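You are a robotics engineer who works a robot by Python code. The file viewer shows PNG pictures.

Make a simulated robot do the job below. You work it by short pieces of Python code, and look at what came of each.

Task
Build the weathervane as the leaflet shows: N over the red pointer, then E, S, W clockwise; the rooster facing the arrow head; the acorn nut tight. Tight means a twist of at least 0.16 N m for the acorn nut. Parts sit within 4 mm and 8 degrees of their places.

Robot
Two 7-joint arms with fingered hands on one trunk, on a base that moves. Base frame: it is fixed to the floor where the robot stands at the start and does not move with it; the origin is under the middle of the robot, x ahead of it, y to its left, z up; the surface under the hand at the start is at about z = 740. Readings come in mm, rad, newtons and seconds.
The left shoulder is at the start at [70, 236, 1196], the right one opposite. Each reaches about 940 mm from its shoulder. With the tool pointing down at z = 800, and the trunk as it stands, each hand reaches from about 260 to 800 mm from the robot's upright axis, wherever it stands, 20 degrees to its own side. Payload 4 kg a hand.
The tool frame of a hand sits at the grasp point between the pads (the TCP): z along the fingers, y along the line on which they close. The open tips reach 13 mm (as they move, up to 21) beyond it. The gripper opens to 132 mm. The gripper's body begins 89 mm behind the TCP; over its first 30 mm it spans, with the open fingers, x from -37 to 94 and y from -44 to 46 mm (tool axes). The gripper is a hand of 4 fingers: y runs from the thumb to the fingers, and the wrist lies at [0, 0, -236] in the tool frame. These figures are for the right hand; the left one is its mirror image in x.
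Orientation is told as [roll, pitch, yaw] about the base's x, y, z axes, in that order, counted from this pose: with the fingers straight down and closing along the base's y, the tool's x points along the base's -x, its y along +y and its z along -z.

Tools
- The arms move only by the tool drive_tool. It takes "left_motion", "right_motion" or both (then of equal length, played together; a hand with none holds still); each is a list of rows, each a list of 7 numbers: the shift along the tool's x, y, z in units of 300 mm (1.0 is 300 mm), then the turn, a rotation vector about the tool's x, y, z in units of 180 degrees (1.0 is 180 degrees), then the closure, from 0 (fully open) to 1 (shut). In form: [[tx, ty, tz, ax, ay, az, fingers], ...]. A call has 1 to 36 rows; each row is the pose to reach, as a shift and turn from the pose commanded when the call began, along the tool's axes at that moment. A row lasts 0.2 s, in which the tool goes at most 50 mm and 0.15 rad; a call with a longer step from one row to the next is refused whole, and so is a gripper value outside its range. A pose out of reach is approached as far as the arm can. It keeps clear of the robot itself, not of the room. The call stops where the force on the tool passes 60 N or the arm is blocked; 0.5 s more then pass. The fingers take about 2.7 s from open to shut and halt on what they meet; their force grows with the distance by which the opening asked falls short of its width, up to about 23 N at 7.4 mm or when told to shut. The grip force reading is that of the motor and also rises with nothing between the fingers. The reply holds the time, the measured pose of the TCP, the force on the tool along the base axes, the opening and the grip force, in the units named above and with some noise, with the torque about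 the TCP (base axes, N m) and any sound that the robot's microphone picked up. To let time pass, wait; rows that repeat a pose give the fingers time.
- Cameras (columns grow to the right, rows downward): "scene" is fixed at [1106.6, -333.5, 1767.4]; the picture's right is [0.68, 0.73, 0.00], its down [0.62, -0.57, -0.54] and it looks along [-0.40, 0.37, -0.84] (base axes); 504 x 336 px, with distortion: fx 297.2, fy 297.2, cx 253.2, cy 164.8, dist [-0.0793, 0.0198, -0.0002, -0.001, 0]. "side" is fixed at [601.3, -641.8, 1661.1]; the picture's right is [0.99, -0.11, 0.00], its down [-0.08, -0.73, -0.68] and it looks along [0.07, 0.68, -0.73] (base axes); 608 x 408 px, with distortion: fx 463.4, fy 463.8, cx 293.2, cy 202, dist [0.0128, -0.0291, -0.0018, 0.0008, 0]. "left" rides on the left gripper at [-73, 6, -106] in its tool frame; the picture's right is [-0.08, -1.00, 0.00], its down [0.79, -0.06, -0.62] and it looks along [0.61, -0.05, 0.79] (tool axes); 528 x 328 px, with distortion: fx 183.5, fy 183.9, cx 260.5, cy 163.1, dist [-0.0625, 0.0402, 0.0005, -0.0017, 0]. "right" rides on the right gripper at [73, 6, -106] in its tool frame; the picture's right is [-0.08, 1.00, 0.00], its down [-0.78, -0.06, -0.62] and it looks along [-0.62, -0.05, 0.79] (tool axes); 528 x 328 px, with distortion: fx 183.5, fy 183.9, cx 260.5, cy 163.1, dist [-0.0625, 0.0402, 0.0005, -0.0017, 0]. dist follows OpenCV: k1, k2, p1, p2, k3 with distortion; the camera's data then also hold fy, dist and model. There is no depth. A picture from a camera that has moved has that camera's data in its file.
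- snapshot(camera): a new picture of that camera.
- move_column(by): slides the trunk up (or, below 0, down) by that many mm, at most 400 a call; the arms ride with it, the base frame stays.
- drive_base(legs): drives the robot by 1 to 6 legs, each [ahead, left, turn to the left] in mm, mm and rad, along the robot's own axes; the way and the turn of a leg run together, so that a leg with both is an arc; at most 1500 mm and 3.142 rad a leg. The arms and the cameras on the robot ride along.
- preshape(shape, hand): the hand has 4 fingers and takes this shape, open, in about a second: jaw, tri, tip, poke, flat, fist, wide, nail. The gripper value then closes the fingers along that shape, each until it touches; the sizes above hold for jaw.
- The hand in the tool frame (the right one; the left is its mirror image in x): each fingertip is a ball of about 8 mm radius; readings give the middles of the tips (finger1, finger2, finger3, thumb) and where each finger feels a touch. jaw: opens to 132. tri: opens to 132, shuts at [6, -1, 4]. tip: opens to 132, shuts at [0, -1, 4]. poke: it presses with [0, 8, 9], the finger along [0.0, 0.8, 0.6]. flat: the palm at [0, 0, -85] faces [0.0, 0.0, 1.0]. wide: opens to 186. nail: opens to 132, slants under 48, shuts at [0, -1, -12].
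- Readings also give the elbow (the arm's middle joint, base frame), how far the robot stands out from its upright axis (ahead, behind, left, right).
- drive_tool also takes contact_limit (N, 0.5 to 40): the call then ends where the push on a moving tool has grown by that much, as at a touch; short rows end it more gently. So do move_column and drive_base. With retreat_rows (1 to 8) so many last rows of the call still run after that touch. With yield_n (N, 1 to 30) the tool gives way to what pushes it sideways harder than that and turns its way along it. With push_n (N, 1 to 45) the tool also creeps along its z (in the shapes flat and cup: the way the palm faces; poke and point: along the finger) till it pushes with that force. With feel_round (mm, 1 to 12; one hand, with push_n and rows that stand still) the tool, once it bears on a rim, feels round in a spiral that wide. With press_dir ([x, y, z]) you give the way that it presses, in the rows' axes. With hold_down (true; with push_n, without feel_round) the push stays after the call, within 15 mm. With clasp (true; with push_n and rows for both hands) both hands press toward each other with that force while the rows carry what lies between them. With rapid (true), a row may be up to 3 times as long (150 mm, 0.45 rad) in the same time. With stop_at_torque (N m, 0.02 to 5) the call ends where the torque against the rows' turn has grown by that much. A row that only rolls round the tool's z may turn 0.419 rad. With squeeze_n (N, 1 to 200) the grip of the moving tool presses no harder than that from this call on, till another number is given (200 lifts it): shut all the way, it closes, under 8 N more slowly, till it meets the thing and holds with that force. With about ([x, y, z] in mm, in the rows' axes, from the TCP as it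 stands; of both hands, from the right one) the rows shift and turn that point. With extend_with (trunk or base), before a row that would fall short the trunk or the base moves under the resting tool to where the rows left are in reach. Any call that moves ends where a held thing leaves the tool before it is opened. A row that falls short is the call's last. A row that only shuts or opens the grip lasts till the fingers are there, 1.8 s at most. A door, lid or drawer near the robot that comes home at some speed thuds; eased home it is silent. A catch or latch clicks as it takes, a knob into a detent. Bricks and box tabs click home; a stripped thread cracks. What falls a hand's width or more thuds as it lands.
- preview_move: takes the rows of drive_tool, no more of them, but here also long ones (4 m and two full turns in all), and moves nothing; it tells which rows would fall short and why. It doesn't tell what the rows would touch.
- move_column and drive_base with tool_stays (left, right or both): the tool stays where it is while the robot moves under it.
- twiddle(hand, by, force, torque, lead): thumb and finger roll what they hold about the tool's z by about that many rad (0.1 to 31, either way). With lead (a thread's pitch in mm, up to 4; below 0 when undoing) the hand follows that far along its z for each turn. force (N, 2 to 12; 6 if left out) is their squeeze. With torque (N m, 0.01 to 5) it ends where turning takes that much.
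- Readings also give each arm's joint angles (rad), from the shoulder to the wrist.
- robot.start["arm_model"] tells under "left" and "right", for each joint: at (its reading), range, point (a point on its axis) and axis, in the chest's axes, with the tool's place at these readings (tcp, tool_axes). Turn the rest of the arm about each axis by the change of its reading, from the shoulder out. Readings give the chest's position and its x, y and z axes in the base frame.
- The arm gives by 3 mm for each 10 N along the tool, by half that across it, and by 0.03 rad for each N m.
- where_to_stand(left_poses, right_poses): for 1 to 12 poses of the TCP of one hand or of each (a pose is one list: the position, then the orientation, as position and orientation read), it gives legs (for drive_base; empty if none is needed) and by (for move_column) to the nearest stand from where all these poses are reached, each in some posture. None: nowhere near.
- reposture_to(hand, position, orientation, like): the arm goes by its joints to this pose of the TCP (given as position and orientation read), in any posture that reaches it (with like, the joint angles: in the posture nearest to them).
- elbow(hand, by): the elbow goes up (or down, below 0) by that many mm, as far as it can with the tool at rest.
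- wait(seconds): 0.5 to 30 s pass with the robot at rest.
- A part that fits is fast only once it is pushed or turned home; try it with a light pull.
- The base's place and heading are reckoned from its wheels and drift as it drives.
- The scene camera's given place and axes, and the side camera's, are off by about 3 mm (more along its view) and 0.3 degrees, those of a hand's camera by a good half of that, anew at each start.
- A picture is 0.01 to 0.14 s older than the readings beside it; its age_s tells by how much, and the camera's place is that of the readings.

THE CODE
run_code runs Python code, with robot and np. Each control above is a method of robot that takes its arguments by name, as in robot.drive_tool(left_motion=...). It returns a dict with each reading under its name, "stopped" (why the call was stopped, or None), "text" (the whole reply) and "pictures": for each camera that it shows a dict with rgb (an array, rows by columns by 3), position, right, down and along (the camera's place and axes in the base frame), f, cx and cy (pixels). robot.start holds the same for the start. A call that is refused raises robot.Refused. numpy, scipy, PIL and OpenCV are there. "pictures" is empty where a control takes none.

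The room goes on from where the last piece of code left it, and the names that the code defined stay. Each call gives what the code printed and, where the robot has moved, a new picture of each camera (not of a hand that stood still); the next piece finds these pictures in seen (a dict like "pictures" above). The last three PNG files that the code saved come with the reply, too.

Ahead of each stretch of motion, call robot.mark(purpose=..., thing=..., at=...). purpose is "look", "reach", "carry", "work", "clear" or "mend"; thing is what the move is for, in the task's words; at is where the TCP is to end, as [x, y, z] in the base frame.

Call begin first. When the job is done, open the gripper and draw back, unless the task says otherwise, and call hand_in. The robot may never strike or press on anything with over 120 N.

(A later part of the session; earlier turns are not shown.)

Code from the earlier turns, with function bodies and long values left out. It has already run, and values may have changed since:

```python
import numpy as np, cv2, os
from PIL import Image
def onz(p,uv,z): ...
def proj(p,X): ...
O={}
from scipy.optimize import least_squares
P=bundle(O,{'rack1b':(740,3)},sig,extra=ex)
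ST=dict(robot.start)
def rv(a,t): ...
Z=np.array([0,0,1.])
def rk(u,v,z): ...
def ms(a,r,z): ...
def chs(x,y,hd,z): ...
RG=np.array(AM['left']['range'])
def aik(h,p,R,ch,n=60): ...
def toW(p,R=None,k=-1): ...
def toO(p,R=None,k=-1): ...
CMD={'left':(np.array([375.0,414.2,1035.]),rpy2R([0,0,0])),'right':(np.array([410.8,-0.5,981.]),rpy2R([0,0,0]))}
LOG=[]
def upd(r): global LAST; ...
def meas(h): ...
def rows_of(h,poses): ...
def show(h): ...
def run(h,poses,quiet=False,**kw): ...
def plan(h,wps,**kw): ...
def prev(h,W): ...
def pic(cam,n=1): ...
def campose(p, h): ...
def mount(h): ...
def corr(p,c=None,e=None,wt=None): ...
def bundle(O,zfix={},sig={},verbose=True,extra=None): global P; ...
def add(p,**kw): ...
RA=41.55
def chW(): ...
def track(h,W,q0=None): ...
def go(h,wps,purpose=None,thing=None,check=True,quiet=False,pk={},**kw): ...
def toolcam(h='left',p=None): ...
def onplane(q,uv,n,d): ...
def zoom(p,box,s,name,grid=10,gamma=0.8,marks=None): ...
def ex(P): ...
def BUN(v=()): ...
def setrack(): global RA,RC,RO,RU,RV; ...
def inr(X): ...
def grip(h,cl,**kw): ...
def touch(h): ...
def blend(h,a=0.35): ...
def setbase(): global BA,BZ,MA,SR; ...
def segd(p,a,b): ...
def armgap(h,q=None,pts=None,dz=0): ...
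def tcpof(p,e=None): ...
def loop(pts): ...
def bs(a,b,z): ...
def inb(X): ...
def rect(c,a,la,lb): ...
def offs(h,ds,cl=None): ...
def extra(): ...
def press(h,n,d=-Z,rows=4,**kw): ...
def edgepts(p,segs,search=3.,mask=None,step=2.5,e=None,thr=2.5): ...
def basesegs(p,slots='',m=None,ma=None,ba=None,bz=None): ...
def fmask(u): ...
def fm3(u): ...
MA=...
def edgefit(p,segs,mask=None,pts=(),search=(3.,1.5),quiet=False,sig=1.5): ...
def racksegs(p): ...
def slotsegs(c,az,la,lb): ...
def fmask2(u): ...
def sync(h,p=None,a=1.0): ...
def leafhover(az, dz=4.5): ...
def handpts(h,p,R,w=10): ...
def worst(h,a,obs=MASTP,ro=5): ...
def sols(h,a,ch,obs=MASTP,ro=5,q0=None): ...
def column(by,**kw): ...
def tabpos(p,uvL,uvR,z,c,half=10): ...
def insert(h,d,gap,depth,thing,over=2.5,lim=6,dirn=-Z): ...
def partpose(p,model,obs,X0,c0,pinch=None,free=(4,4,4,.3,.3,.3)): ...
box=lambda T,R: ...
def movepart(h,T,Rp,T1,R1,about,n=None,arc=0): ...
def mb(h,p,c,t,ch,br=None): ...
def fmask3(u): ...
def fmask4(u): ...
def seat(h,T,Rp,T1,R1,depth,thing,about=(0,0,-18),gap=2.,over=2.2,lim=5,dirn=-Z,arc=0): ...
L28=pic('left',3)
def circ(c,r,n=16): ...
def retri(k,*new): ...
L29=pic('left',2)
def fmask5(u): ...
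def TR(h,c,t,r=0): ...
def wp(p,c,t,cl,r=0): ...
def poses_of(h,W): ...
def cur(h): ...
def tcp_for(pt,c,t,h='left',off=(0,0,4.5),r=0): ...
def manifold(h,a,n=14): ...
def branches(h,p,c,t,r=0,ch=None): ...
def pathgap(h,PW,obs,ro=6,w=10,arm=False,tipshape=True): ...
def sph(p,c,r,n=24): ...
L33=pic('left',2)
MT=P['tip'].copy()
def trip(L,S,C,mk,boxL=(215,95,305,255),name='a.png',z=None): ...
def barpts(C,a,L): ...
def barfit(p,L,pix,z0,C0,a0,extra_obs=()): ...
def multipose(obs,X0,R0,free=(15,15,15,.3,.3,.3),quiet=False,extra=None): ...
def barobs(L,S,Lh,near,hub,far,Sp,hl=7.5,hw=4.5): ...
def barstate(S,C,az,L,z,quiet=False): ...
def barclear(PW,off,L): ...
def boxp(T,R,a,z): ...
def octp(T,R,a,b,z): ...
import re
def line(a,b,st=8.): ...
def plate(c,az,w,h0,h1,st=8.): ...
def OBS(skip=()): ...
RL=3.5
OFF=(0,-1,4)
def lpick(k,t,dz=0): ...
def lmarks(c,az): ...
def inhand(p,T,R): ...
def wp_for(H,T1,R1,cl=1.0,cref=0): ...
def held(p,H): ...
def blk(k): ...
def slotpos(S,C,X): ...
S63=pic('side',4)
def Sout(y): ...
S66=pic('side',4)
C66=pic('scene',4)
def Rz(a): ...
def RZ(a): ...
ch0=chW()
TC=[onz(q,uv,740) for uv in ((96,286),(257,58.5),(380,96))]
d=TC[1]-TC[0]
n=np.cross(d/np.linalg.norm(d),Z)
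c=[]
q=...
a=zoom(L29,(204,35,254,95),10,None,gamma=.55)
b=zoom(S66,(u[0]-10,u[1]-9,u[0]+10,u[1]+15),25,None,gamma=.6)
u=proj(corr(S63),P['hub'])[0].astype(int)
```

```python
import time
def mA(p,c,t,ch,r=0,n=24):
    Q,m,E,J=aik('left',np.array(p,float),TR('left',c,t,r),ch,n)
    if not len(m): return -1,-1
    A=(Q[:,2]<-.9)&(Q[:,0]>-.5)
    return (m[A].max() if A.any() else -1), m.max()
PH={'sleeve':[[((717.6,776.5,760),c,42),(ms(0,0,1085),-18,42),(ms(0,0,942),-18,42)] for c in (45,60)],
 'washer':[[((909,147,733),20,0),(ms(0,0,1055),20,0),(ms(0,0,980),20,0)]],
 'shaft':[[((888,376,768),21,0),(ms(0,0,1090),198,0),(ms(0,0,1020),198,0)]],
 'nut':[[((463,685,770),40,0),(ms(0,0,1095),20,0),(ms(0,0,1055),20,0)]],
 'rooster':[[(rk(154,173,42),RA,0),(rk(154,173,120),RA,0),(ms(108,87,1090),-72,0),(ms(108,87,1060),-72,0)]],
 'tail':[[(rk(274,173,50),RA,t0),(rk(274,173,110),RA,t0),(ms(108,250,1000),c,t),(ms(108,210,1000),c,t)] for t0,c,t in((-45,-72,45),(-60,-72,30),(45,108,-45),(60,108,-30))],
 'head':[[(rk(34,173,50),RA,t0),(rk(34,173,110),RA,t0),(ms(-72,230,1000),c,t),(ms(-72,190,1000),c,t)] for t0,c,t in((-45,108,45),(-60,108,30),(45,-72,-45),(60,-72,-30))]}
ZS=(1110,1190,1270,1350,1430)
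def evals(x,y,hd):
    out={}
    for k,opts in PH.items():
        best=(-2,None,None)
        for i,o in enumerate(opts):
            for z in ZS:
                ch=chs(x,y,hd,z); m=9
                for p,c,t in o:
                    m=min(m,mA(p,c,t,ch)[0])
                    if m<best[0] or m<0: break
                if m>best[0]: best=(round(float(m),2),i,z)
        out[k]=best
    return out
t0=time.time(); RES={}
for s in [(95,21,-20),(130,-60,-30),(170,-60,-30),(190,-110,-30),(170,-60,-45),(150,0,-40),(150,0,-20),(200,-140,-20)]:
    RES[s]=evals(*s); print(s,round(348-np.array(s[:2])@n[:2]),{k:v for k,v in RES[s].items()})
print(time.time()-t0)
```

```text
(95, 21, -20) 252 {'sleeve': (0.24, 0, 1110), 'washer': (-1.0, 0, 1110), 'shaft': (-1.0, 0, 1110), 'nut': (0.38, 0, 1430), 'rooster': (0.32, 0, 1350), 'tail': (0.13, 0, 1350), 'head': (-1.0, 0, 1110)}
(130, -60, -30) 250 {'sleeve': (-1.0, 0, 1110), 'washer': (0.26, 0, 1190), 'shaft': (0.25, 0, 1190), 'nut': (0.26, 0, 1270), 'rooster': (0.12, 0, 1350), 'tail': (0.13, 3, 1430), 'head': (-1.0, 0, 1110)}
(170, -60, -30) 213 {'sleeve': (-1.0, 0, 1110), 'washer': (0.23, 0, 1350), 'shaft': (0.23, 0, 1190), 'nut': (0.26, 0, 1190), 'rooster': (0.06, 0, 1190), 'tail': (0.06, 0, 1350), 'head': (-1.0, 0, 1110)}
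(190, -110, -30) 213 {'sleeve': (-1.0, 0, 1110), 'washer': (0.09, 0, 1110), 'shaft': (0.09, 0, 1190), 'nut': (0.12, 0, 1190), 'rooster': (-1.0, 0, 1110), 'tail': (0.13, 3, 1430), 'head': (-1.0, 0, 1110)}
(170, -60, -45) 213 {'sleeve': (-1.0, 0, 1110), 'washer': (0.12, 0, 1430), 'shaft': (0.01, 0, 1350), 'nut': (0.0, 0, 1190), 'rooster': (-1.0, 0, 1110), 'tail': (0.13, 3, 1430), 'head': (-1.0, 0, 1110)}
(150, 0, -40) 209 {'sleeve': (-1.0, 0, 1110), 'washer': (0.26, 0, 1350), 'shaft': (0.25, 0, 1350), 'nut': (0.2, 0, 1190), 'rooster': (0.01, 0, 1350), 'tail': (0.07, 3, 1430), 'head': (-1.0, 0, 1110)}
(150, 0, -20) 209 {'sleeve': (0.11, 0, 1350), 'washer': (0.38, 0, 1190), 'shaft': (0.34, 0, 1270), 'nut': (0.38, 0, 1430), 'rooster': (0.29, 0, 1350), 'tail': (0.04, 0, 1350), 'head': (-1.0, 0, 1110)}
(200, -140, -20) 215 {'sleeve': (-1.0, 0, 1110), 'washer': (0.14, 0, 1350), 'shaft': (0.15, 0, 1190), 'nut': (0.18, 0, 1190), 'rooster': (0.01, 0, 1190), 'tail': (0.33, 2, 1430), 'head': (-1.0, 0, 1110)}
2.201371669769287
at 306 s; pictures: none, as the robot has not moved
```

```python
def f2(a): return '%5.2f/%5.2f'%a
for s in [(95,21,-20),(150,0,-20),(150,0,-10),(175,-70,-15)]:
  for z in (1270,1430):
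    ch=chs(*s,z); print(s,z)
    for k,u in(('tail',274),('head',34)):
        print('  pick',k,[f2(mA(rk(u,173,60),RA,t0,ch)) for t0 in(-70,-55,-40,-25,25,40,55,70)])
    print('  tail c-72 ',[f2(mA(ms(108,230,1000),-72,t0+90,ch)) for t0 in(-70,-55,-40,-25)],'c108',[f2(mA(ms(108,230,1000),108,t0-90,ch)) for t0 in(25,40,55,70)])
    print('  head c108 ',[f2(mA(ms(-72,215,1000),108,t0+90,ch)) for t0 in(-70,-55,-40,-25)],'c-72',[f2(mA(ms(-72,215,1000),-72,t0-90,ch)) for t0 in(25,40,55,70)])
for s in [(230,-200,-20),(270,-300,-20),(230,-200,-35),(270,-300,-35),(310,-400,-10)]:
  for z in (1270,1430):
    ch=chs(*s,z); print(s,z,[f2(mA(ms(-72,215,1000),108,t0+90,ch)) for t0 in(-70,-55,-40,-25)],'c-72',[f2(mA(ms(-72,215,1000),-72,t0-90,ch)) for t0 in(25,40,55,70)])
    print('       tail       ',[f2(mA(ms(108,230,1000),-72,t0+90,ch)) for t0 in(-70,-55,-40,-25)],'c108',[f2(mA(ms(108,230,1000),108,t0-90,ch)) for t0 in(25,40,55,70)])
```

```text
(95, 21, -20) 1270
  pick tail ['-1.00/-1.00', ' 0.07/ 0.07', ' 0.00/ 0.05', ' 0.38/ 0.69', ' 0.35/ 0.38', ' 0.30/ 0.31', '-1.00/ 0.30', ' 0.11/ 0.26']
  pick head [' 0.13/ 0.13', ' 0.64/ 0.69', ' 0.48/ 0.48', ' 0.27/ 0.27', '-1.00/-1.00', '-1.00/-1.00', '-1.00/-1.00', '-1.00/-1.00']
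  tail c-72  [' 0.02/ 0.05', '-1.00/ 0.00', ' 0.07/ 0.07', ' 0.15/ 0.17'] c108 [' 0.15/ 0.17', ' 0.07/ 0.07', ' 0.03/ 0.03', ' 0.05/ 0.05']
  head c108  ['-1.00/-1.00', '-1.00/-1.00', '-1.00/-1.00', '-1.00/-1.00'] c-72 ['-1.00/-1.00', '-1.00/-1.00', '-1.00/-1.00', '-1.00/-1.00']
(95, 21, -20) 1430
  pick tail ['-1.00/-1.00', '-1.00/-1.00', ' 0.26/ 0.26', ' 0.64/ 0.64', ' 0.74/ 0.74', '-1.00/ 0.43', ' 0.37/ 0.42', ' 0.31/ 0.45']
  pick head [' 0.38/ 0.38', ' 0.64/ 0.64', ' 0.86/ 0.86', '-1.00/ 0.40', ' 0.12/ 0.12', ' 0.27/ 0.27', ' 0.05/ 0.15', '-1.00/ 0.24']
  tail c-72  [' 0.07/ 0.13', ' 0.27/ 0.30', '-1.00/ 0.39', ' 0.50/ 0.51'] c108 [' 0.50/ 0.51', '-1.00/ 0.39', ' 0.27/ 0.30', ' 0.26/ 0.27']
  head c108  ['-1.00/-1.00', '-1.00/-1.00', '-1.00/-1.00', '-1.00/-1.00'] c-72 ['-1.00/-1.00', '-1.00/-1.00', '-1.00/-1.00', '-1.00/-1.00']
(150, 0, -20) 1270
  pick tail ['-1.00/-1.00', ' 0.18/ 0.18', ' 0.00/ 0.23', ' 0.69/ 0.69', ' 0.33/ 0.36', ' 0.30/ 0.32', '-1.00/ 0.19', ' 0.01/ 0.16']
  pick head [' 0.26/ 0.26', ' 0.66/ 0.66', ' 0.46/ 0.46', ' 0.26/ 0.26', '-1.00/-1.00', '-1.00/-1.00', '-1.00/-1.00', '-1.00/-1.00']
  tail c-72  ['-1.00/-1.00', '-1.00/-1.00', '-1.00/-1.00', ' 0.05/ 0.06'] c108 [' 0.05/ 0.06', '-1.00/-1.00', '-1.00/-1.00', '-1.00/-1.00']
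  head c108  ['-1.00/-1.00', '-1.00/-1.00', '-1.00/-1.00', '-1.00/-1.00'] c-72 ['-1.00/-1.00', '-1.00/-1.00', '-1.00/-1.00', '-1.00/-1.00']
(150, 0, -20) 1430
  pick tail ['-1.00/-1.00', '-1.00/-1.00', ' 0.37/ 0.37', ' 0.67/ 0.67', '-1.00/ 0.38', '-1.00/ 0.47', '-1.00/ 0.35', ' 0.28/ 0.38']
  pick head [' 0.46/ 0.46', ' 0.74/ 0.74', ' 0.88/ 0.88', '-1.00/ 0.13', ' 0.07/ 0.07', ' 0.20/ 0.20', ' 0.01/ 0.11', '-1.00/ 0.17']
  tail c-72  [' 0.10/ 0.13', ' 0.15/ 0.18', ' 0.26/ 0.30', '-1.00/ 0.38'] c108 ['-1.00/ 0.38', ' 0.26/ 0.30', ' 0.15/ 0.18', ' 0.11/ 0.13']
  head c108  ['-1.00/-1.00', '-1.00/-1.00', '-1.00/-1.00', '-1.00/-1.00'] c-72 ['-1.00/-1.00', '-1.00/-1.00', '-1.00/-1.00', '-1.00/-1.00']
(150, 0, -10) 1270
  pick tail ['-1.00/-1.00', ' 0.01/ 0.01', ' 0.00/ 0.13', '-1.00/ 0.54', ' 0.33/ 0.35', ' 0.27/ 0.30', ' 0.00/ 0.30', ' 0.03/ 0.26']
  pick head [' 0.13/ 0.13', ' 0.26/ 0.47', ' 0.45/ 0.45', ' 0.25/ 0.25', '-1.00/-1.00', '-1.00/-1.00', '-1.00/-1.00', '-1.00/-1.00']
  tail c-72  ['-1.00/-1.00', '-1.00/-1.00', ' 0.01/ 0.01', ' 0.09/ 0.12'] c108 [' 0.09/ 0.12', ' 0.01/ 0.01', '-1.00/-1.00', '-1.00/-1.00']
  head c108  ['-1.00/-1.00', '-1.00/-1.00', '-1.00/-1.00', '-1.00/-1.00'] c-72 ['-1.00/-1.00', '-1.00/-1.00', '-1.00/-1.00', '-1.00/-1.00']
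(150, 0, -10) 1430
  pick tail ['-1.00/-1.00', '-1.00/-1.00', ' 0.09/ 0.12', ' 0.51/ 0.51', ' 0.07/ 0.41', ' 0.47/ 0.47', ' 0.14/ 0.42', ' 0.21/ 0.46']
  pick head [' 0.26/ 0.26', ' 0.51/ 0.51', ' 0.66/ 0.66', ' 0.65/ 0.65', ' 0.01/ 0.08', ' 0.21/ 0.21', ' 0.02/ 0.14', '-1.00/ 0.22']
  tail c-72  [' 0.08/ 0.13', ' 0.23/ 0.26', ' 0.31/ 0.35', ' 0.46/ 0.50'] c108 [' 0.46/ 0.50', ' 0.31/ 0.35', ' 0.23/ 0.26', ' 0.22/ 0.22']
  head c108  ['-1.00/-1.00', '-1.00/-1.00', '-1.00/-1.00', '-1.00/-1.00'] c-72 ['-1.00/-1.00', '-1.00/-1.00', '-1.00/-1.00', '-1.00/-1.00']
(175, -70, -15) 1270
  pick tail ['-1.00/-1.00', ' 0.08/ 0.08', ' 0.00/ 0.00', ' 0.49/ 0.67', ' 0.48/ 0.50', ' 0.45/ 0.46', ' 0.07/ 0.30', ' 0.01/ 0.26']
  pick head [' 0.06/ 0.06', ' 0.62/ 0.62', ' 0.61/ 0.61', ' 0.40/ 0.41', '-1.00/ 0.08', '-1.00/-1.00', '-1.00/-1.00', '-1.00/-1.00']
  tail c-72  ['-1.00/-1.00', '-1.00/-1.00', ' 0.03/ 0.03', ' 0.15/ 0.16'] c108 [' 0.15/ 0.16', ' 0.03/ 0.03', '-1.00/-1.00', '-1.00/-1.00']
  head c108  ['-1.00/-1.00', '-1.00/-1.00', '-1.00/-1.00', '-1.00/-1.00'] c-72 ['-1.00/-1.00', '-1.00/-1.00', '-1.00/-1.00', '-1.00/-1.00']
(175, -70, -15) 1430
  pick tail ['-1.00/-1.00', '-1.00/-1.00', '-1.00/-1.00', ' 0.56/ 0.56', '-1.00/ 0.49', ' 0.05/ 0.43', ' 0.25/ 0.39', ' 0.00/ 0.44']
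  pick head [' 0.35/ 0.35', ' 0.53/ 0.53', ' 0.73/ 0.73', ' 0.00/ 0.13', ' 0.21/ 0.21', ' 0.14/ 0.14', ' 0.07/ 0.11', '-1.00/ 0.15']
  tail c-72  ['-1.00/ 0.14', ' 0.19/ 0.23', ' 0.32/ 0.33', ' 0.50/ 0.50'] c108 [' 0.50/ 0.50', ' 0.32/ 0.33', ' 0.19/ 0.23', '-1.00/ 0.14']
  head c108  ['-1.00/-1.00', '-1.00/-1.00', '-1.00/-1.00', '-1.00/-1.00'] c-72 ['-1.00/-1.00', '-1.00/-1.00', '-1.00/-1.00', '-1.00/-1.00']
(230, -200, -20) 1270 [' 0.26/ 0.26', ' 0.08/ 0.08', '-1.00/-1.00', '-1.00/-1.00'] c-72 ['-1.00/-1.00', '-1.00/-1.00', ' 0.08/ 0.08', ' 0.26/ 0.26']
       tail        ['-1.00/-1.00', ' 0.04/ 0.13', ' 0.26/ 0.26', ' 0.43/ 0.43'] c108 [' 0.43/ 0.43', ' 0.26/ 0.26', ' 0.04/ 0.13', '-1.00/-1.00']
(230, -200, -20) 1430 [' 0.26/ 0.26', ' 0.04/ 0.04', '-1.00/-1.00', '-1.00/-1.00'] c-72 ['-1.00/-1.00', '-1.00/-1.00', ' 0.04/ 0.04', ' 0.26/ 0.26']
       tail        [' 0.21/ 0.22', ' 0.35/ 0.38', ' 0.55/ 0.55', ' 0.38/ 0.38'] c108 [' 0.38/ 0.38', ' 0.55/ 0.55', ' 0.35/ 0.38', ' 0.21/ 0.22']
(270, -300, -20) 1270 [' 0.27/ 0.27', ' 0.20/ 0.20', ' 0.01/ 0.01', '-1.00/-1.00'] c-72 ['-1.00/-1.00', ' 0.01/ 0.01', ' 0.20/ 0.20', ' 0.27/ 0.27']
       tail        [' 0.01/ 0.23', ' 0.22/ 0.26', ' 0.37/ 0.37', ' 0.34/ 0.34'] c108 [' 0.34/ 0.34', ' 0.37/ 0.37', ' 0.22/ 0.26', ' 0.01/ 0.23']
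(270, -300, -20) 1430 [' 0.26/ 0.26', ' 0.14/ 0.14', '-1.00/-1.00', '-1.00/-1.00'] c-72 ['-1.00/-1.00', '-1.00/-1.00', ' 0.14/ 0.14', ' 0.26/ 0.26']
       tail        [' 0.39/ 0.41', ' 0.60/ 0.60', ' 0.47/ 0.47', ' 0.12/ 0.12'] c108 [' 0.12/ 0.12', ' 0.47/ 0.47', ' 0.60/ 0.60', ' 0.39/ 0.41']
(230, -200, -35) 1270 [' 0.26/ 0.26', ' 0.13/ 0.13', '-1.00/-1.00', '-1.00/-1.00'] c-72 ['-1.00/-1.00', '-1.00/-1.00', ' 0.13/ 0.13', ' 0.26/ 0.26']
       tail        [' 0.03/ 0.04', ' 0.21/ 0.21', ' 0.27/ 0.27', ' 0.12/ 0.12'] c108 [' 0.12/ 0.12', ' 0.27/ 0.27', ' 0.21/ 0.21', ' 0.03/ 0.04']
(230, -200, -35) 1430 [' 0.26/ 0.26', ' 0.13/ 0.13', '-1.00/-1.00', '-1.00/-1.00'] c-72 ['-1.00/-1.00', '-1.00/-1.00', ' 0.13/ 0.13', ' 0.26/ 0.26']
       tail        [' 0.24/ 0.26', ' 0.44/ 0.44', ' 0.13/ 0.13', ' 0.04/ 0.04'] c108 [' 0.04/ 0.04', ' 0.13/ 0.13', ' 0.44/ 0.44', ' 0.24/ 0.26']
(270, -300, -35) 1270 [' 0.21/ 0.21', ' 0.13/ 0.13', ' 0.04/ 0.04', '-1.00/-1.00'] c-72 ['-1.00/-1.00', ' 0.04/ 0.04', ' 0.13/ 0.13', ' 0.21/ 0.21']
       tail        [' 0.30/ 0.30', ' 0.19/ 0.19', ' 0.10/ 0.10', ' 0.04/ 0.04'] c108 [' 0.04/ 0.04', ' 0.10/ 0.10', ' 0.19/ 0.19', ' 0.30/ 0.30']
(270, -300, -35) 1430 [' 0.26/ 0.26', ' 0.15/ 0.15', ' 0.05/ 0.05', '-1.00/-1.00'] c-72 ['-1.00/-1.00', ' 0.05/ 0.05', ' 0.15/ 0.15', ' 0.26/ 0.26']
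       tail        [' 0.51/ 0.51', ' 0.13/ 0.13', ' 0.08/ 0.08', '-1.00/-1.00'] c108 ['-1.00/-1.00', ' 0.08/ 0.08', ' 0.13/ 0.13', ' 0.51/ 0.51']
(310, -400, -10) 1270 [' 0.26/ 0.26', ' 0.26/ 0.26', ' 0.13/ 0.13', '-1.00/-1.00'] c-72 ['-1.00/-1.00', ' 0.13/ 0.13', ' 0.26/ 0.26', ' 0.26/ 0.26']
       tail        [' 0.19/ 0.42', ' 0.27/ 0.27', ' 0.40/ 0.40', ' 0.48/ 0.48'] c108 [' 0.48/ 0.48', ' 0.43/ 0.43', ' 0.27/ 0.27', ' 0.19/ 0.42']
(310, -400, -10) 1430 [' 0.26/ 0.26', ' 0.16/ 0.16', ' 0.02/ 0.02', '-1.00/-1.00'] c-72 ['-1.00/-1.00', ' 0.02/ 0.02', ' 0.16/ 0.16', ' 0.26/ 0.26']
       tail        [' 0.50/ 0.57', ' 0.63/ 0.63', ' 0.48/ 0.48', '-1.00/ 0.26'] c108 ['-1.00/ 0.26', ' 0.51/ 0.51', ' 0.64/ 0.64', ' 0.50/ 0.62']
at 306 s; pictures: none, as the robot has not moved
```

```python
cS,tB,rB=42,42,5.5
def spick(dz=0,d=(0,0,0)): return tcp_for(np.array([P['bsl'][0],P['bsl'][1],740+14.5+dz])+d,cS,tB,off=OFF,r=rB)
w0=cur('left')
wps=[wp(w0[:3]+Z*65,w0[3],w0[4],.72,RL),wp((735,230,1020),25,15,.65,rB),wp((715,600,985),38,35,.6,rB),wp(spick(42+160),cS,tB,.6,rB)]
pk=dict(ease=2.5,blend=[30,120,100,20])
PW=plan('left',wps,**pk); g=pathgap('left',PW,OBS()); print(g); prev('left',PW)
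print(ST['right_position'])
```

```text
[8, 16, 35, 44, 71, 103, 137, 150, 167, 188, 213, 241, 223, 203, 189, 182, 183, 192, 204, 216, 221, 230, 238, 241]
24 rows: every row is in reach
left fingertips at the last pose, as now bent (base frame): [[665.0, 853.0, 995.0], [708.0, 794.0, 961.0], [637.0, 833.0, 965.0], [741.0, 755.0, 957.0]]
[398.5, -481.6, 1169.4]
at 306 s; pictures: scene, side
```

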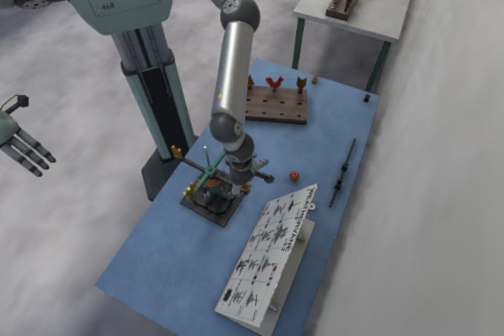

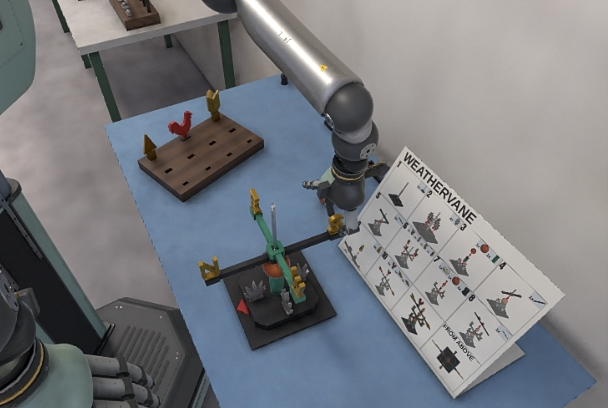

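```python
go('left',wps,'reach','black sleeve',pk=pk)
L67=pic('left',3); S67=pic('side',4); C67=pic('scene',4)
print(ST['left_joint angles'],ST.get('left_elbow'))
ob=OBS(); g=armgap('left',pts=ob[ob[:,1]>250],dz=-160); print(g); assert min(g)>30
robot.mark(purpose='reach',thing='black sleeve',at=[float(a) for a in toO(spick(42))])
column(-160); show('left')
L68=pic('left',3); S68=pic('side',4); C68=pic('scene',4)
X=P['bsl']
zoom(L68,(225,100,305,180),10,'a.png',marks=proj(corr(L68),circ(X,12)+circ(X,4.5,8)+circ(X*[1,1,0]+Z*740,12)),gamma=.55)
u=proj(corr(S67),ms(0,0,930))[0].astype(int)
zoom(S67,(u[0]-85,u[1]-65,u[0]+80,u[1]+65),6,'b.png')
```

```text
left t=311.9 p [717.1 776.9 960.5] c,t 41.7 41.9 F [-0.1, 0.6, 0.9] T [0.02, 0.03, 0.0] w 52.3 g 0.0 stop: None
[1.492, 1.581, -2.323, 1.112, -0.319, -0.236, -2.414] [377.7, 545.2, 1379.8]
[305, 157, 144, 146, 171]
column None [98.1, 25.0, 1243.3]
left t=314.4 p [716.1 776.2 801.3] c,t 42.1 42.3 F [0.2, -0.1, 0.1] T [0.0, -0.03, -0.03] w 52.3 g 0.1 stop: None
at 314 s; pictures: scene, right, left, side, a.png, b.png
```

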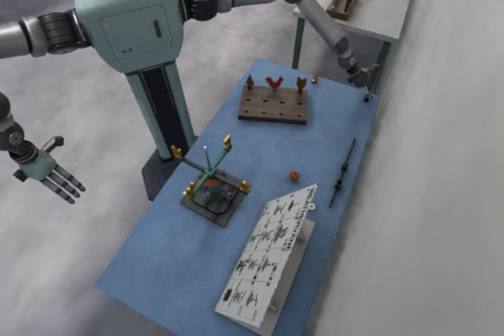

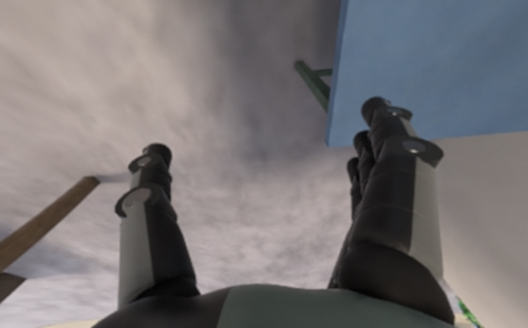

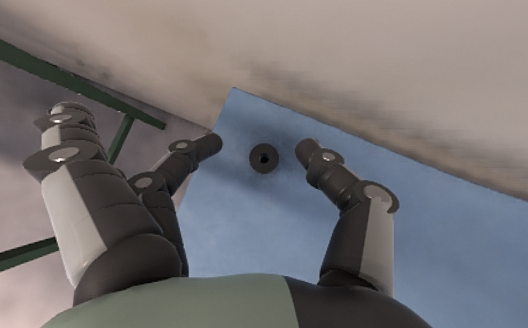

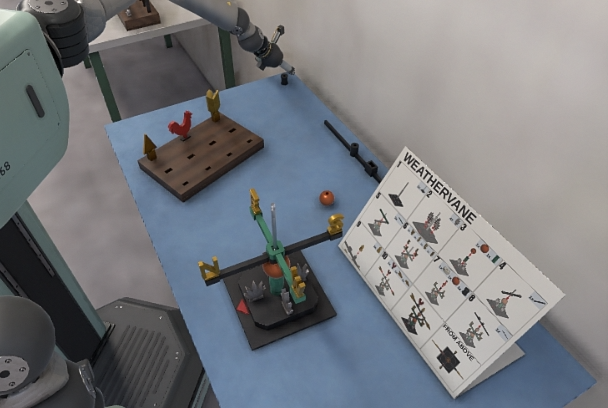

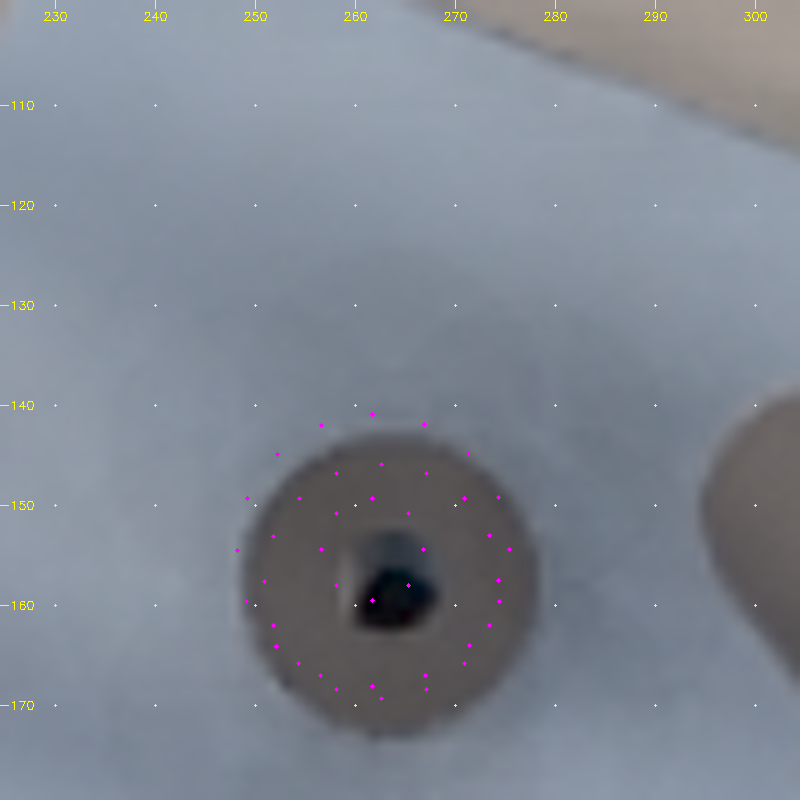

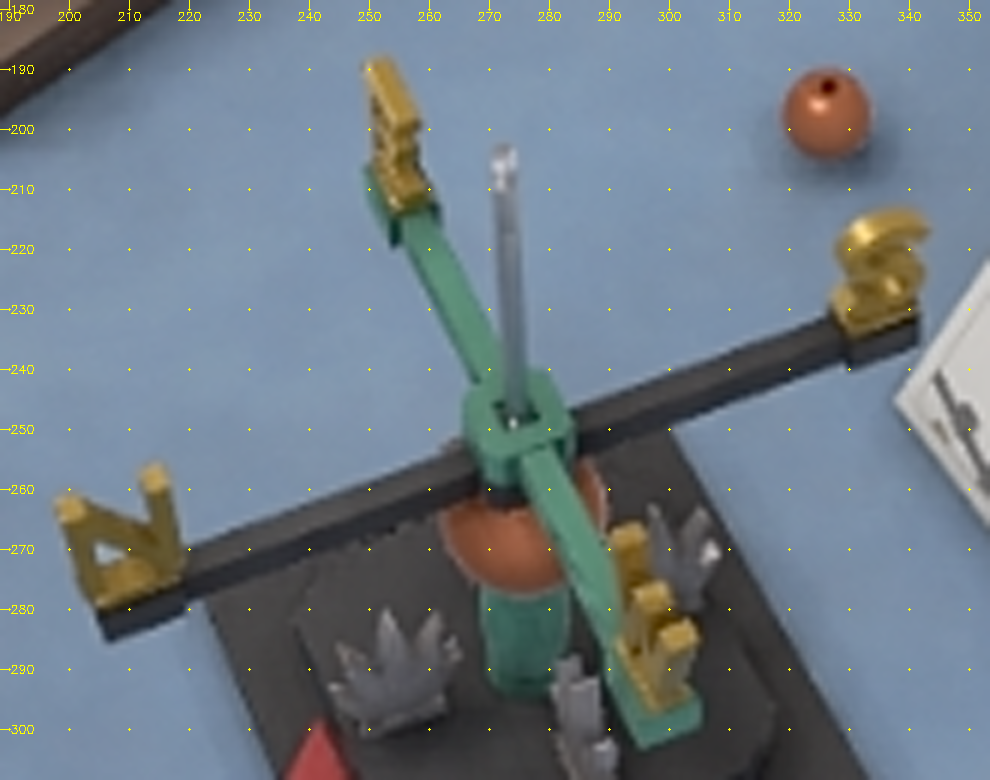

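```python
def ringfit(p,C,r,nrm=Z,sr=3.,sign=0,arc=(0,360),n=48,fixr=False,quiet=False):
    """fit a circle's centre (in its own plane) and radius to the strongest edges near its picture"""
    from scipy.ndimage import map_coordinates
    q=corr(p); g=(p['f32'] if 'f32' in p else p['rgb'].astype(np.float32))
    nrm=np.array(nrm,float); a=np.cross(nrm,[0,1,0]); a=-a/np.linalg.norm(a); b=np.cross(nrm,a); C=np.array(C,float)
    th=np.radians(np.linspace(arc[0],arc[1],n,endpoint=False)); D=np.cos(th)[:,None]*a+np.sin(th)[:,None]*b
    for it in range(3):
        U=proj(q,C+D*r); N=proj(q,C+D*(r+1))-U; N/=np.linalg.norm(N,axis=1)[:,None]; s=np.arange(-sr,sr+.01,.1); E=[];Wt=[]
        for u,nn in zip(U,N):
            pts=u+s[:,None]*nn; v=np.stack([map_coordinates(g[...,k],[pts[:,1],pts[:,0]],order=3,mode='nearest',prefilter=False) for k in range(3)],1); dv=np.gradient(v,axis=0)
            m=np.linalg.norm(dv,axis=1) if not sign else sign*dv.mean(1); i=np.argmax(m); E.append(pts[i]); Wt.append(1. if 0<i<len(s)-1 else 0.)
        E=np.array(E);Wt=np.array(Wt)
        f=lambda x:np.r_[Wt*((proj(q,C+a*x[0]+b*x[1]+D*(r+x[2]))-E)*N).sum(1),x[2]*(100 if fixr else .01)]
        x=least_squares(f,np.zeros(3),loss='soft_l1',f_scale=.3).x; C=C+a*x[0]+b*x[1]; r+=x[2]; res=f(np.zeros(3)); sr=max(1.5,sr*.6)
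    if not quiet: print('  ring',C.round(2),'r %.2f'%r,'uv',proj(q,C)[0].round(2),'n',int(Wt.sum()),'med %.2f'%np.median(np.abs(res[:-1])))
    return C,r
C1,r1=ringfit(L68,onz(corr(L68),(263.5,158),766.6),13,sign=1)
C0,r0=ringfit(L67,P['bsl'],13,sign=1)
retri('bsl',(L68,proj(corr(L68),C1)[0]),(L67,proj(corr(L67),C0)[0]))
print([p['cam'] for p,_ in O['bsl']])
ims=[]
for p,w in ((L29,26),(L28,26),(S63,8)):
    X=P['bsl']; u=proj(corr(p),X-Z*13)[0].astype(int); ims.append(zoom(p,(u[0]-w,u[1]-w,u[0]+w,u[1]+w),416//(2*w),None,gamma=.55,marks=proj(corr(p),circ(X,13.2,12)+circ(X*[1,1,0]+Z*740,13.2,12)))[:416,:416])
Image.fromarray(np.hstack(ims)).save('a.png')
```

```text
ring [716.57 773.25 766.6 ] r 13.24 uv [263.5  157.89] n 48 med 0.11
  ring [715.03 773.6  766.58] r 13.10 uv [265.93 166.28] n 48 med 0.10
bsl [716.2 773.3 769.6] [0.5 0.6 0.2 0.6 0.4 0.7]
['side', 'scene', 'left', 'left', 'left', 'left']
at 314 s; pictures: a.png
```

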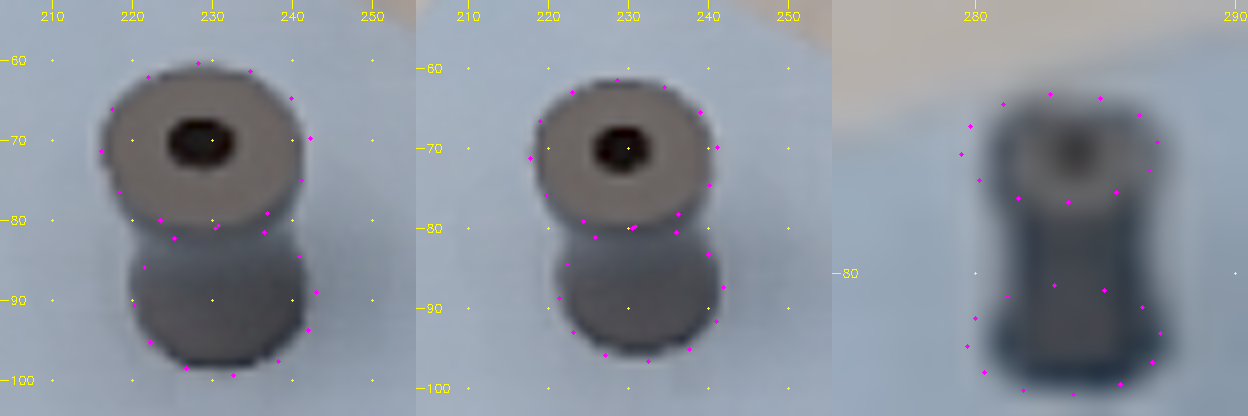

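```python
C1,r1=ringfit(L68,onz(corr(L68),(263.5,157.9),770),13,sign=1)
P['bsl']=C1; sync('left',None)
go('left',[wp(spick(0.7),cS,tB,.64,rB)],'reach','black sleeve',contact_limit=5)
L69=pic('left',3); C2,r2=ringfit(L69,C1,13,sign=1,sr=4)
pt,Rt=tcpof(L69); print('pinch rel. sleeve',(pt+Rt@np.array(OFF)-C2).round(1), 'tool axes',(Rt.T@(pt+Rt@np.array(OFF)-C2+Z*15)).round(1))
print([(toW(*meas('left'))[0]+toW(*meas('left'))[1]@np.array(f)).round(1) for f in ST['left_fingertips']])
```

```text
ring [716.38 772.95 770.  ] r 12.96 uv [263.49 157.89] n 48 med 0.10
  sync [0.9 1.  1.7] [ 1.9 -1.2  1.8]
left t=317.3 p [712.3 772.5 758.2] c,t 42.0 42.1 F [0.1, -0.3, 0.6] T [0.03, 0.01, 0.03] w 48.0 g 0.0 stop: None
  ring [716.08 771.61 770.  ] r 13.52 uv [262.37 145.4 ] n 46 med 0.34
pinch rel. sleeve [ -0.5   2.3 -15.2] tool axes [-0.6  2.   1. ]
[array([651.9, 853. , 791.8]), array([694.1, 798.5, 756.7]), array([625.2, 832.4, 761.3]), array([736.1, 748.8, 753.1])]
at 317 s; pictures: scene, left, side
```

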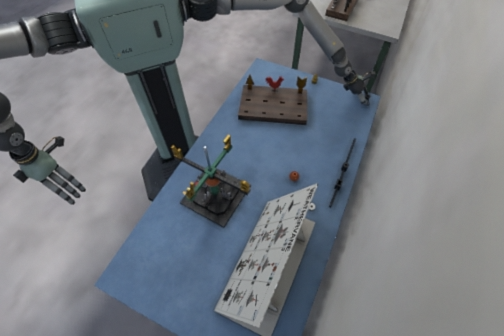

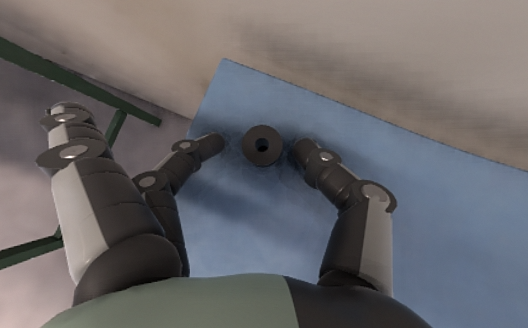

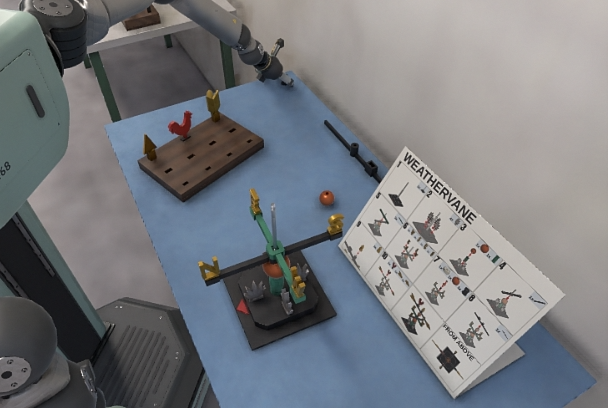

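```python
C2,r2=ringfit(L69,onz(corr(L69),(262.3,145.3),770),12.9,sign=1,sr=2); C3,r3=ringfit(L69,C2,4.4,sign=1,sr=2)
e=pt+Rt@np.array(OFF)-C2; e[2]=0; print(e.round(1))
p,R=toW(*CMD['left'])
robot.mark(purpose='reach',thing='black sleeve: pinch',at=[float(a) for a in toO(p-e)])
run('left',[(p-e*.8,R,.70),(p-e*.8,R,1.0)],squeeze_n=16); touch('left')
L70=pic('left',3); S70=pic('side',3)
C4,r4=ringfit(L70,C2,12.9,sign=1,sr=2.5); C5,r5=ringfit(L70,C4,4.4,sign=1,sr=2)
zoom(L70,(225,110,300,180),11,'a.png',marks=proj(corr(L70),circ(C4,r4)+circ(C5,r5,8)+circ(C4-Z*30,4.4,8)),gamma=.55)
```

```text
ring [715.92 771.7  770.  ] r 13.47 uv [262.09 145.48] n 41 med 0.27
  ring [716.17 772.48 770.  ] r 4.41 uv [261.5  144.33] n 48 med 0.10
[-0.3  2.2  0. ]
left t=318.8 p [713.9 771.4 757.6] c,t 42.0 42.1 F [-0.5, -0.4, -0.8] T [0.0, 0.0, -0.01] w 27.5 g 15.6 stop: None
{'left_fingertips': [[-22.5, 90.5, -3.2], [-0.7, 14.8, 2.9], [22.4, 90.2, -2.5], [0.4, -22.4, 1.8]], 'left_touch': [None, [-0.6, 9.8, 3.7], None, [0.0, -14.9, 3.2]]} {}
  ring [715.27 772.59 770.  ] r 12.93 uv [259.1  143.92] n 28 med 0.15
  ring [717.52 772.34 770.  ] r 4.31 uv [261.93 141.68] n 36 med 0.05
at 319 s; pictures: scene, left, side, a.png
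```

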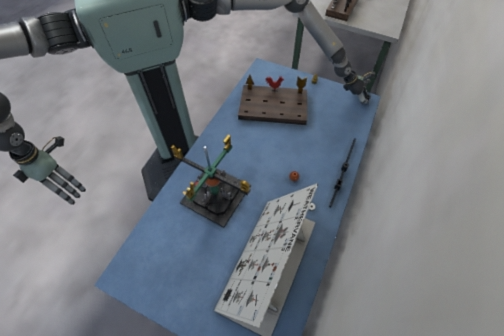

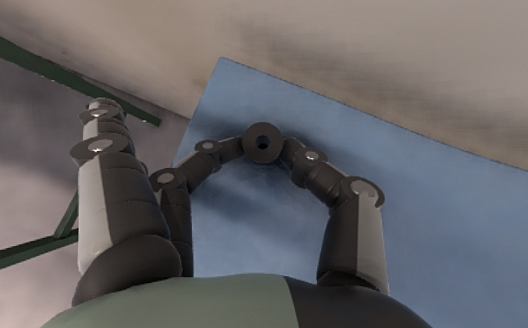

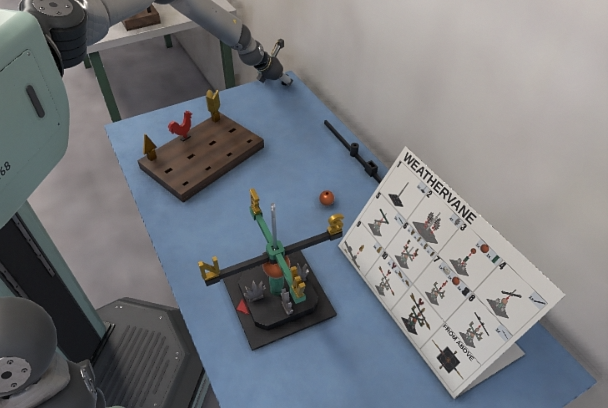

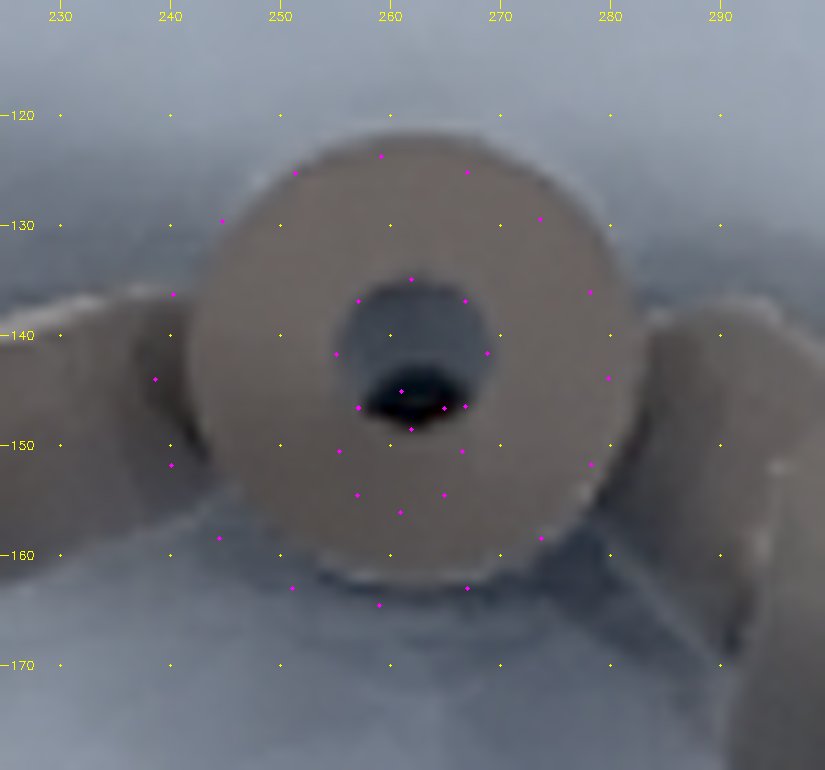

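```python
C5=onz(corr(L70),(262.1,141.8),770)
HB=inhand(L70,C5,RZ(cS)); print(HB[0].round(1))
cM=-18
hov=wp_for(HB,MT+Z*(30+9),RZ(cM),cref=cM); print(np.round(hov,1))
w0=cur('left')
wps=[wp(w0[:3]+Z*60+[-8,-10,0],cS,tB,1,rB),wp((715,420,990),20,tB,1,rB),wp((660,60,1110),-10,hov[4],1,hov[6]),wp(np.array(hov[:3])+Z*28,hov[3],hov[4],1,hov[6]),hov]
pk=dict(ease=2.8,blend=[35,150,60,25,20])
PW=plan('left',wps,**pk); g=pathgap('left',PW,OBS(),w=24); print(g); prev('left',PW)
fin=wp_for(HB,MA+Z*(922.3+30),RZ(cM),cref=cM); print(pathgap('left',[fin],OBS(),w=24), pathgap('left',[fin],np.array(line(ms(0,0,990),ms(0,0,1047))),ro=4,w=24))
```

```text
[-11.5  -1.2  -7.4]
[ 6.1910e+02 -8.0800e+01  1.0769e+03 -1.8000e+01  4.2000e+01  1.0000e+00
  5.4000e+00]
[118, 125, 135, 138, 135, 133, 139, 147, 152, 158, 168, 184, 205, 229, 237, 208, 183, 163, 150, 144, 122, 97, 69, 44, 35, 19, 14]
27 rows: left hand would fall short: row 23, 24, 25, 26, 27 (row 23: joint 2, 5 at its end (1 is at the shoulder); short by 23.0 mm and 0.017 rad; another posture of the arm reaches the last pose; with extend_with the robot looks for a place from which the rows are in reach)
left fingertips at the last pose, as now bent (base frame): [[660.0, -4.0, 1103.0], [624.0, -69.0, 1076.0], [628.0, 9.0, 1072.0], [612.0, -104.0, 1073.0]]
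[-8] [3]
at 319 s; pictures: scene, side
```

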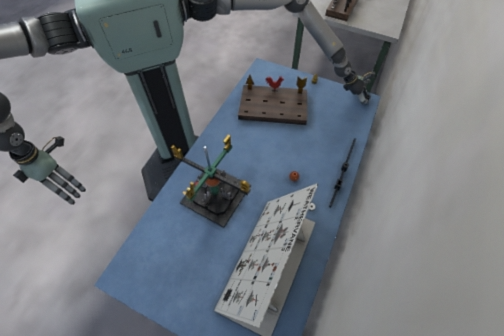

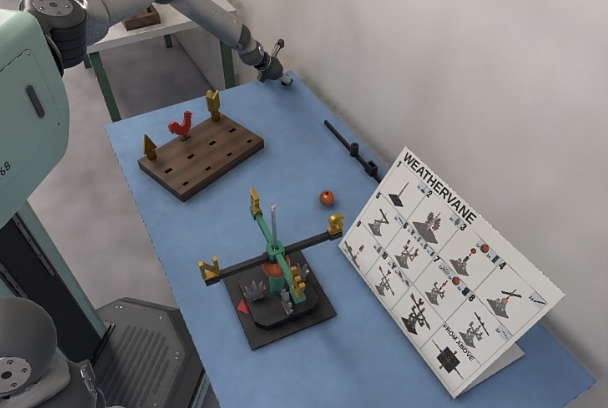

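```python
print(ST['left_joint angles']); manifold('left',np.array(hov),16); print(); manifold('left',np.array(fin),16)
def ok(h,wps,pk): 
    W=plan(h,wps,**pk); t=robot.preview_move(**{h+'_motion':rows_of(h,poses_of(h,W))})['text']; return len(W),t.split('\n')[0][:130]
for cM_ in (-18,-10):
  hv=wp_for(HB,MT+Z*(30+9),RZ(cM_),cref=cM_)
  for x1,z1,c1,x2,y2,c2 in ((715,990,20,660,60,-10),(780,1000,10,720,60,-18),(800,1050,0,730,20,-25),(760,900,15,720,80,-15),(715,1100,0,660,60,-25),(715,990,-10,660,60,-30),(650,990,20,600,60,-10)):
    w=[wp(w0[:3]+Z*60+[-8,-10,0],cS,tB,1,rB),wp((x1,420,z1),c1,tB,1,rB),wp((x2,y2,1105),c2,hv[4],1,hv[6]),wp(np.array(hv[:3])+Z*25,hv[3],hv[4],1,hv[6]),hv]
    print(cM_,(x1,z1,c1,x2,y2,c2),ok('left',w,pk))
```

```text
[1.208, 1.463, -2.264, 1.03, -0.188, -0.209, -2.241]
   [ 2.15  0.28 -1.88  2.22 -1.47 -0.3  -1.23] 0.0 [ 536.  189. 1422.]
   [ 2.31  0.22 -2.04  2.24 -1.27 -0.24 -1.2 ] 0.2 [ 504.  179. 1466.]
   [ 2.46  0.13 -2.19  2.25 -1.08 -0.2  -1.17] 0.27 [ 465.  163. 1502.]
   [ 2.59  0.02 -2.33  2.26 -0.88 -0.16 -1.13] 0.24 [ 422.  141. 1529.]
   [ 2.71 -0.1  -2.44  2.27 -0.68 -0.12 -1.08] 0.12 [ 376.  114. 1545.]
   [ 2.81 -0.24 -2.54  2.27 -0.49 -0.1  -1.03] 0.02 [ 330.   85. 1551.]

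   [ 1.82  0.21 -2.03  2.13 -1.47 -0.66 -1.15] 0.0 [ 572.  149. 1314.]
   [ 1.98  0.1  -2.2   2.15 -1.27 -0.59 -1.11] 0.2 [ 550.  123. 1364.]
   [ 2.12 -0.02 -2.35  2.17 -1.08 -0.52 -1.05] 0.22 [ 518.   90. 1405.]
   [ 2.25 -0.17 -2.48  2.18 -0.88 -0.47 -0.98] 0.08 [ 476.   54. 1436.]
   [ 0.2  -0.11 -0.28  2.15 -1.27 -1.91  2.98] 0.02 [315. 143. 913.]
   [ 0.23 -0.   -0.37  2.17 -1.08 -1.87  2.92] 0.08 [334. 174. 912.]
   [ 0.26  0.1  -0.46  2.18 -0.88 -1.84  2.85] 0.15 [353. 202. 915.]
   [ 0.29  0.19 -0.55  2.19 -0.68 -1.82  2.78] 0.18 [371. 225. 921.]
   [ 0.34  0.27 -0.65  2.2  -0.49 -1.81  2.7 ] 0.2 [390. 245. 931.]
   [ 0.39  0.34 -0.75  2.2  -0.29 -1.8   2.63] 0.21 [409. 262. 942.]
   [ 0.45  0.4  -0.86  2.21 -0.1  -1.79  2.55] 0.21 [428. 274. 956.]
   [ 0.52  0.45 -0.97  2.21  0.1  -1.79  2.47] 0.21 [448. 283. 972.]
   [ 0.61  0.49 -1.1   2.2   0.29 -1.8   2.39] 0.21 [468. 288. 990.]
   [ 0.7   0.52 -1.23  2.2   0.49 -1.81  2.31] 0.2 [ 487.  289. 1009.]
   [ 0.81  0.53 -1.36  2.19  0.68 -1.82  2.23] 0.18 [ 507.  286. 1030.]
   [ 0.92  0.53 -1.51  2.18  0.88 -1.84  2.16] 0.16 [ 525.  279. 1054.]
   [ 1.04  0.52 -1.65  2.17  1.08 -1.87  2.09] 0.13 [ 543.  268. 1080.]
   [ 1.16  0.49 -1.81  2.15  1.27 -1.91  2.04] 0.1 [ 558.  252. 1109.]
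   [ 1.29  0.44 -1.96  2.13  1.47 -1.96  1.99] 0.0 [ 572.  232. 1141.]
-18 (715, 990, 20, 660, 60, -10) (27, 'left hand would fall short: row 23, 24, 25, 26, 27 (row 23: joint 2, 5 at its end (1 is at the shoulder); short by 22.0 mm and 0.0')
-18 (780, 1000, 10, 720, 60, -18) (27, 'every row is in reach')
-18 (800, 1050, 0, 730, 20, -25) (28, 'every row is in reach')
-18 (760, 900, 15, 720, 80, -15) (27, 'every row is in reach')
-18 (715, 1100, 0, 660, 60, -25) (28, 'left hand would fall short: row 25, 26, 27, 28 (row 25: joint 2, 5 at its end (1 is at the shoulder); short by 22.0 mm and 0.017 r')
-18 (715, 990, -10, 660, 60, -30) (27, 'every row is in reach')
-18 (650, 990, 20, 600, 60, -10) (27, 'left hand would fall short: row 14, 15, 16, 17, 18, 19, 20, 21, 22, 23, 24, 25, 26, 27 (row 14: joint 4, 5 at its end (1 is at the')
-10 (715, 990, 20, 660, 60, -10) (27, 'left hand would fall short: row 23, 24, 25, 26, 27 (row 23: joint 2, 5 at its end (1 is at the shoulder); short by 33.0 mm and 0.0')
-10 (780, 1000, 10, 720, 60, -18) (27, 'every row is in reach')
-10 (800, 1050, 0, 730, 20, -25) (28, 'every row is in reach')
-10 (760, 900, 15, 720, 80, -15) (27, 'every row is in reach')
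-10 (715, 1100, 0, 660, 60, -25) (28, 'left hand would fall short: row 25, 26, 27, 28 (row 25: joint 2, 5 at its end (1 is at the shoulder); short by 35.0 mm and 0.07 ra')
-10 (715, 990, -10, 660, 60, -30) (27, 'every row is in reach')
-10 (650, 990, 20, 600, 60, -10) (27, 'left hand would fall short: row 14, 15, 16, 17, 18, 19, 20, 21, 22, 23, 24, 25, 26, 27 (row 14: joint 4, 5 at its end (1 is at the')
at 319 s; pictures: scene, side
```

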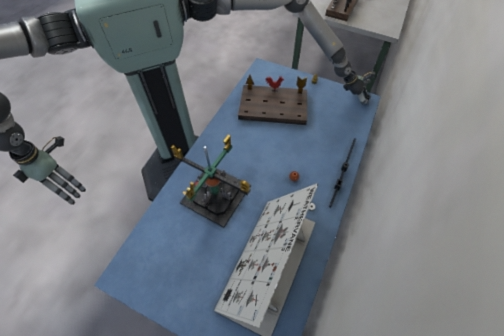

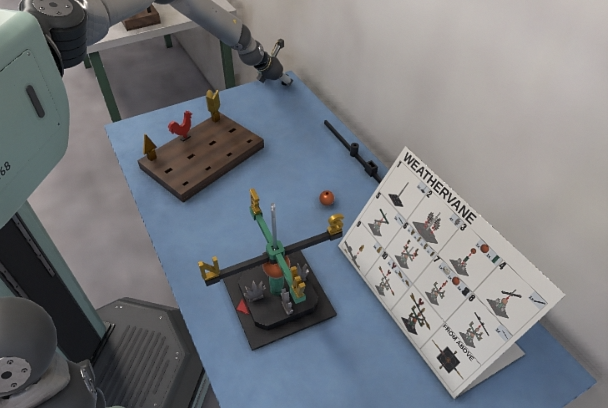

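```python
wps=[wp(w0[:3]+Z*60+[-5,-12,0],cS,tB,1,rB),wp((760,420,930),15,tB,1,rB),wp((715,70,1105),-15,hov[4],1,hov[6]),wp(np.array(hov[:3])+Z*25,hov[3],hov[4],1,hov[6]),hov]
PW=plan('left',wps,**pk); print(pathgap('left',PW,OBS(),w=24))
ex=np.array([np.r_[np.array(hov[:3])-Z*d,hov[3:]] for d in (20,50,80,110,140)])
prev('left',np.r_[PW,ex])
go('left',wps,'carry','black sleeve to the mast tip',pk=pk)
print(ST['left_joint angles'])
L71=pic('left',3); S71=pic('side',4); C71=pic('scene',4)
edgefit(L71,basesegs(L71,''),fmask)
T,R=held(L71,HB); print(inb(T),inb(MT))
mk=lambda T,R:[T+R@np.array([r*np.cos(a),r*np.sin(a),z]) for r,z,n in((13,0,16),(4.4,0,8),(4.4,-30,8)) for a in np.linspace(0,2*np.pi,n,endpoint=False)]
zoom(L71,(225,110,300,190),11,'a.png',marks=proj(corr(L71),mk(T,R)+[MT]),gamma=.55)
u=proj(corr(S71),MT+Z*15)[0].astype(int)
a=zoom(S71,(u[0]-20,u[1]-20,u[0]+20,u[1]+20),16,None,marks=proj(corr(S71),mk(T,R)+circ(T-Z*30,13)+[MT]),gamma=.6)
u=proj(corr(C71),MT+Z*15)[0].astype(int)
b=zoom(C71,(u[0]-16,u[1]-16,u[0]+16,u[1]+16),20,None,marks=proj(corr(C71),mk(T,R)+circ(T-Z*30,13)+[MT]),gamma=.6)
Image.fromarray(np.hstack([a,b])).save('b.png')
```

```text
[118, 126, 136, 137, 138, 138, 145, 158, 171, 182, 197, 214, 235, 238, 221, 203, 182, 167, 160, 154, 120, 93, 67, 43, 32, 19, 14]
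32 rows: every row is in reach
left fingertips at the last pose, as now bent (base frame): [[660.0, -4.0, 963.0], [624.0, -69.0, 936.0], [628.0, 9.0, 932.0], [612.0, -104.0, 933.0]]
left t=325.3 p [ 618.3  -79.3 1076.7] c,t -18.0 41.9 F [0.1, 0.0, 0.2] T [0.04, 0.05, 0.01] w 25.1 g 15.8 stop: None
[2.356, 0.206, -2.072, 2.257, -1.232, -0.229, -1.182]
  fit n 15 rms 0.73 e [-0.1  0.   0. ] [ 0.1 -0.2  0.6]
[   1.32    1.53 1088.51] [ 3.30000e-01 -4.60000e-01  1.05091e+03]
at 325 s; pictures: scene, left, side, a.png, b.png
```

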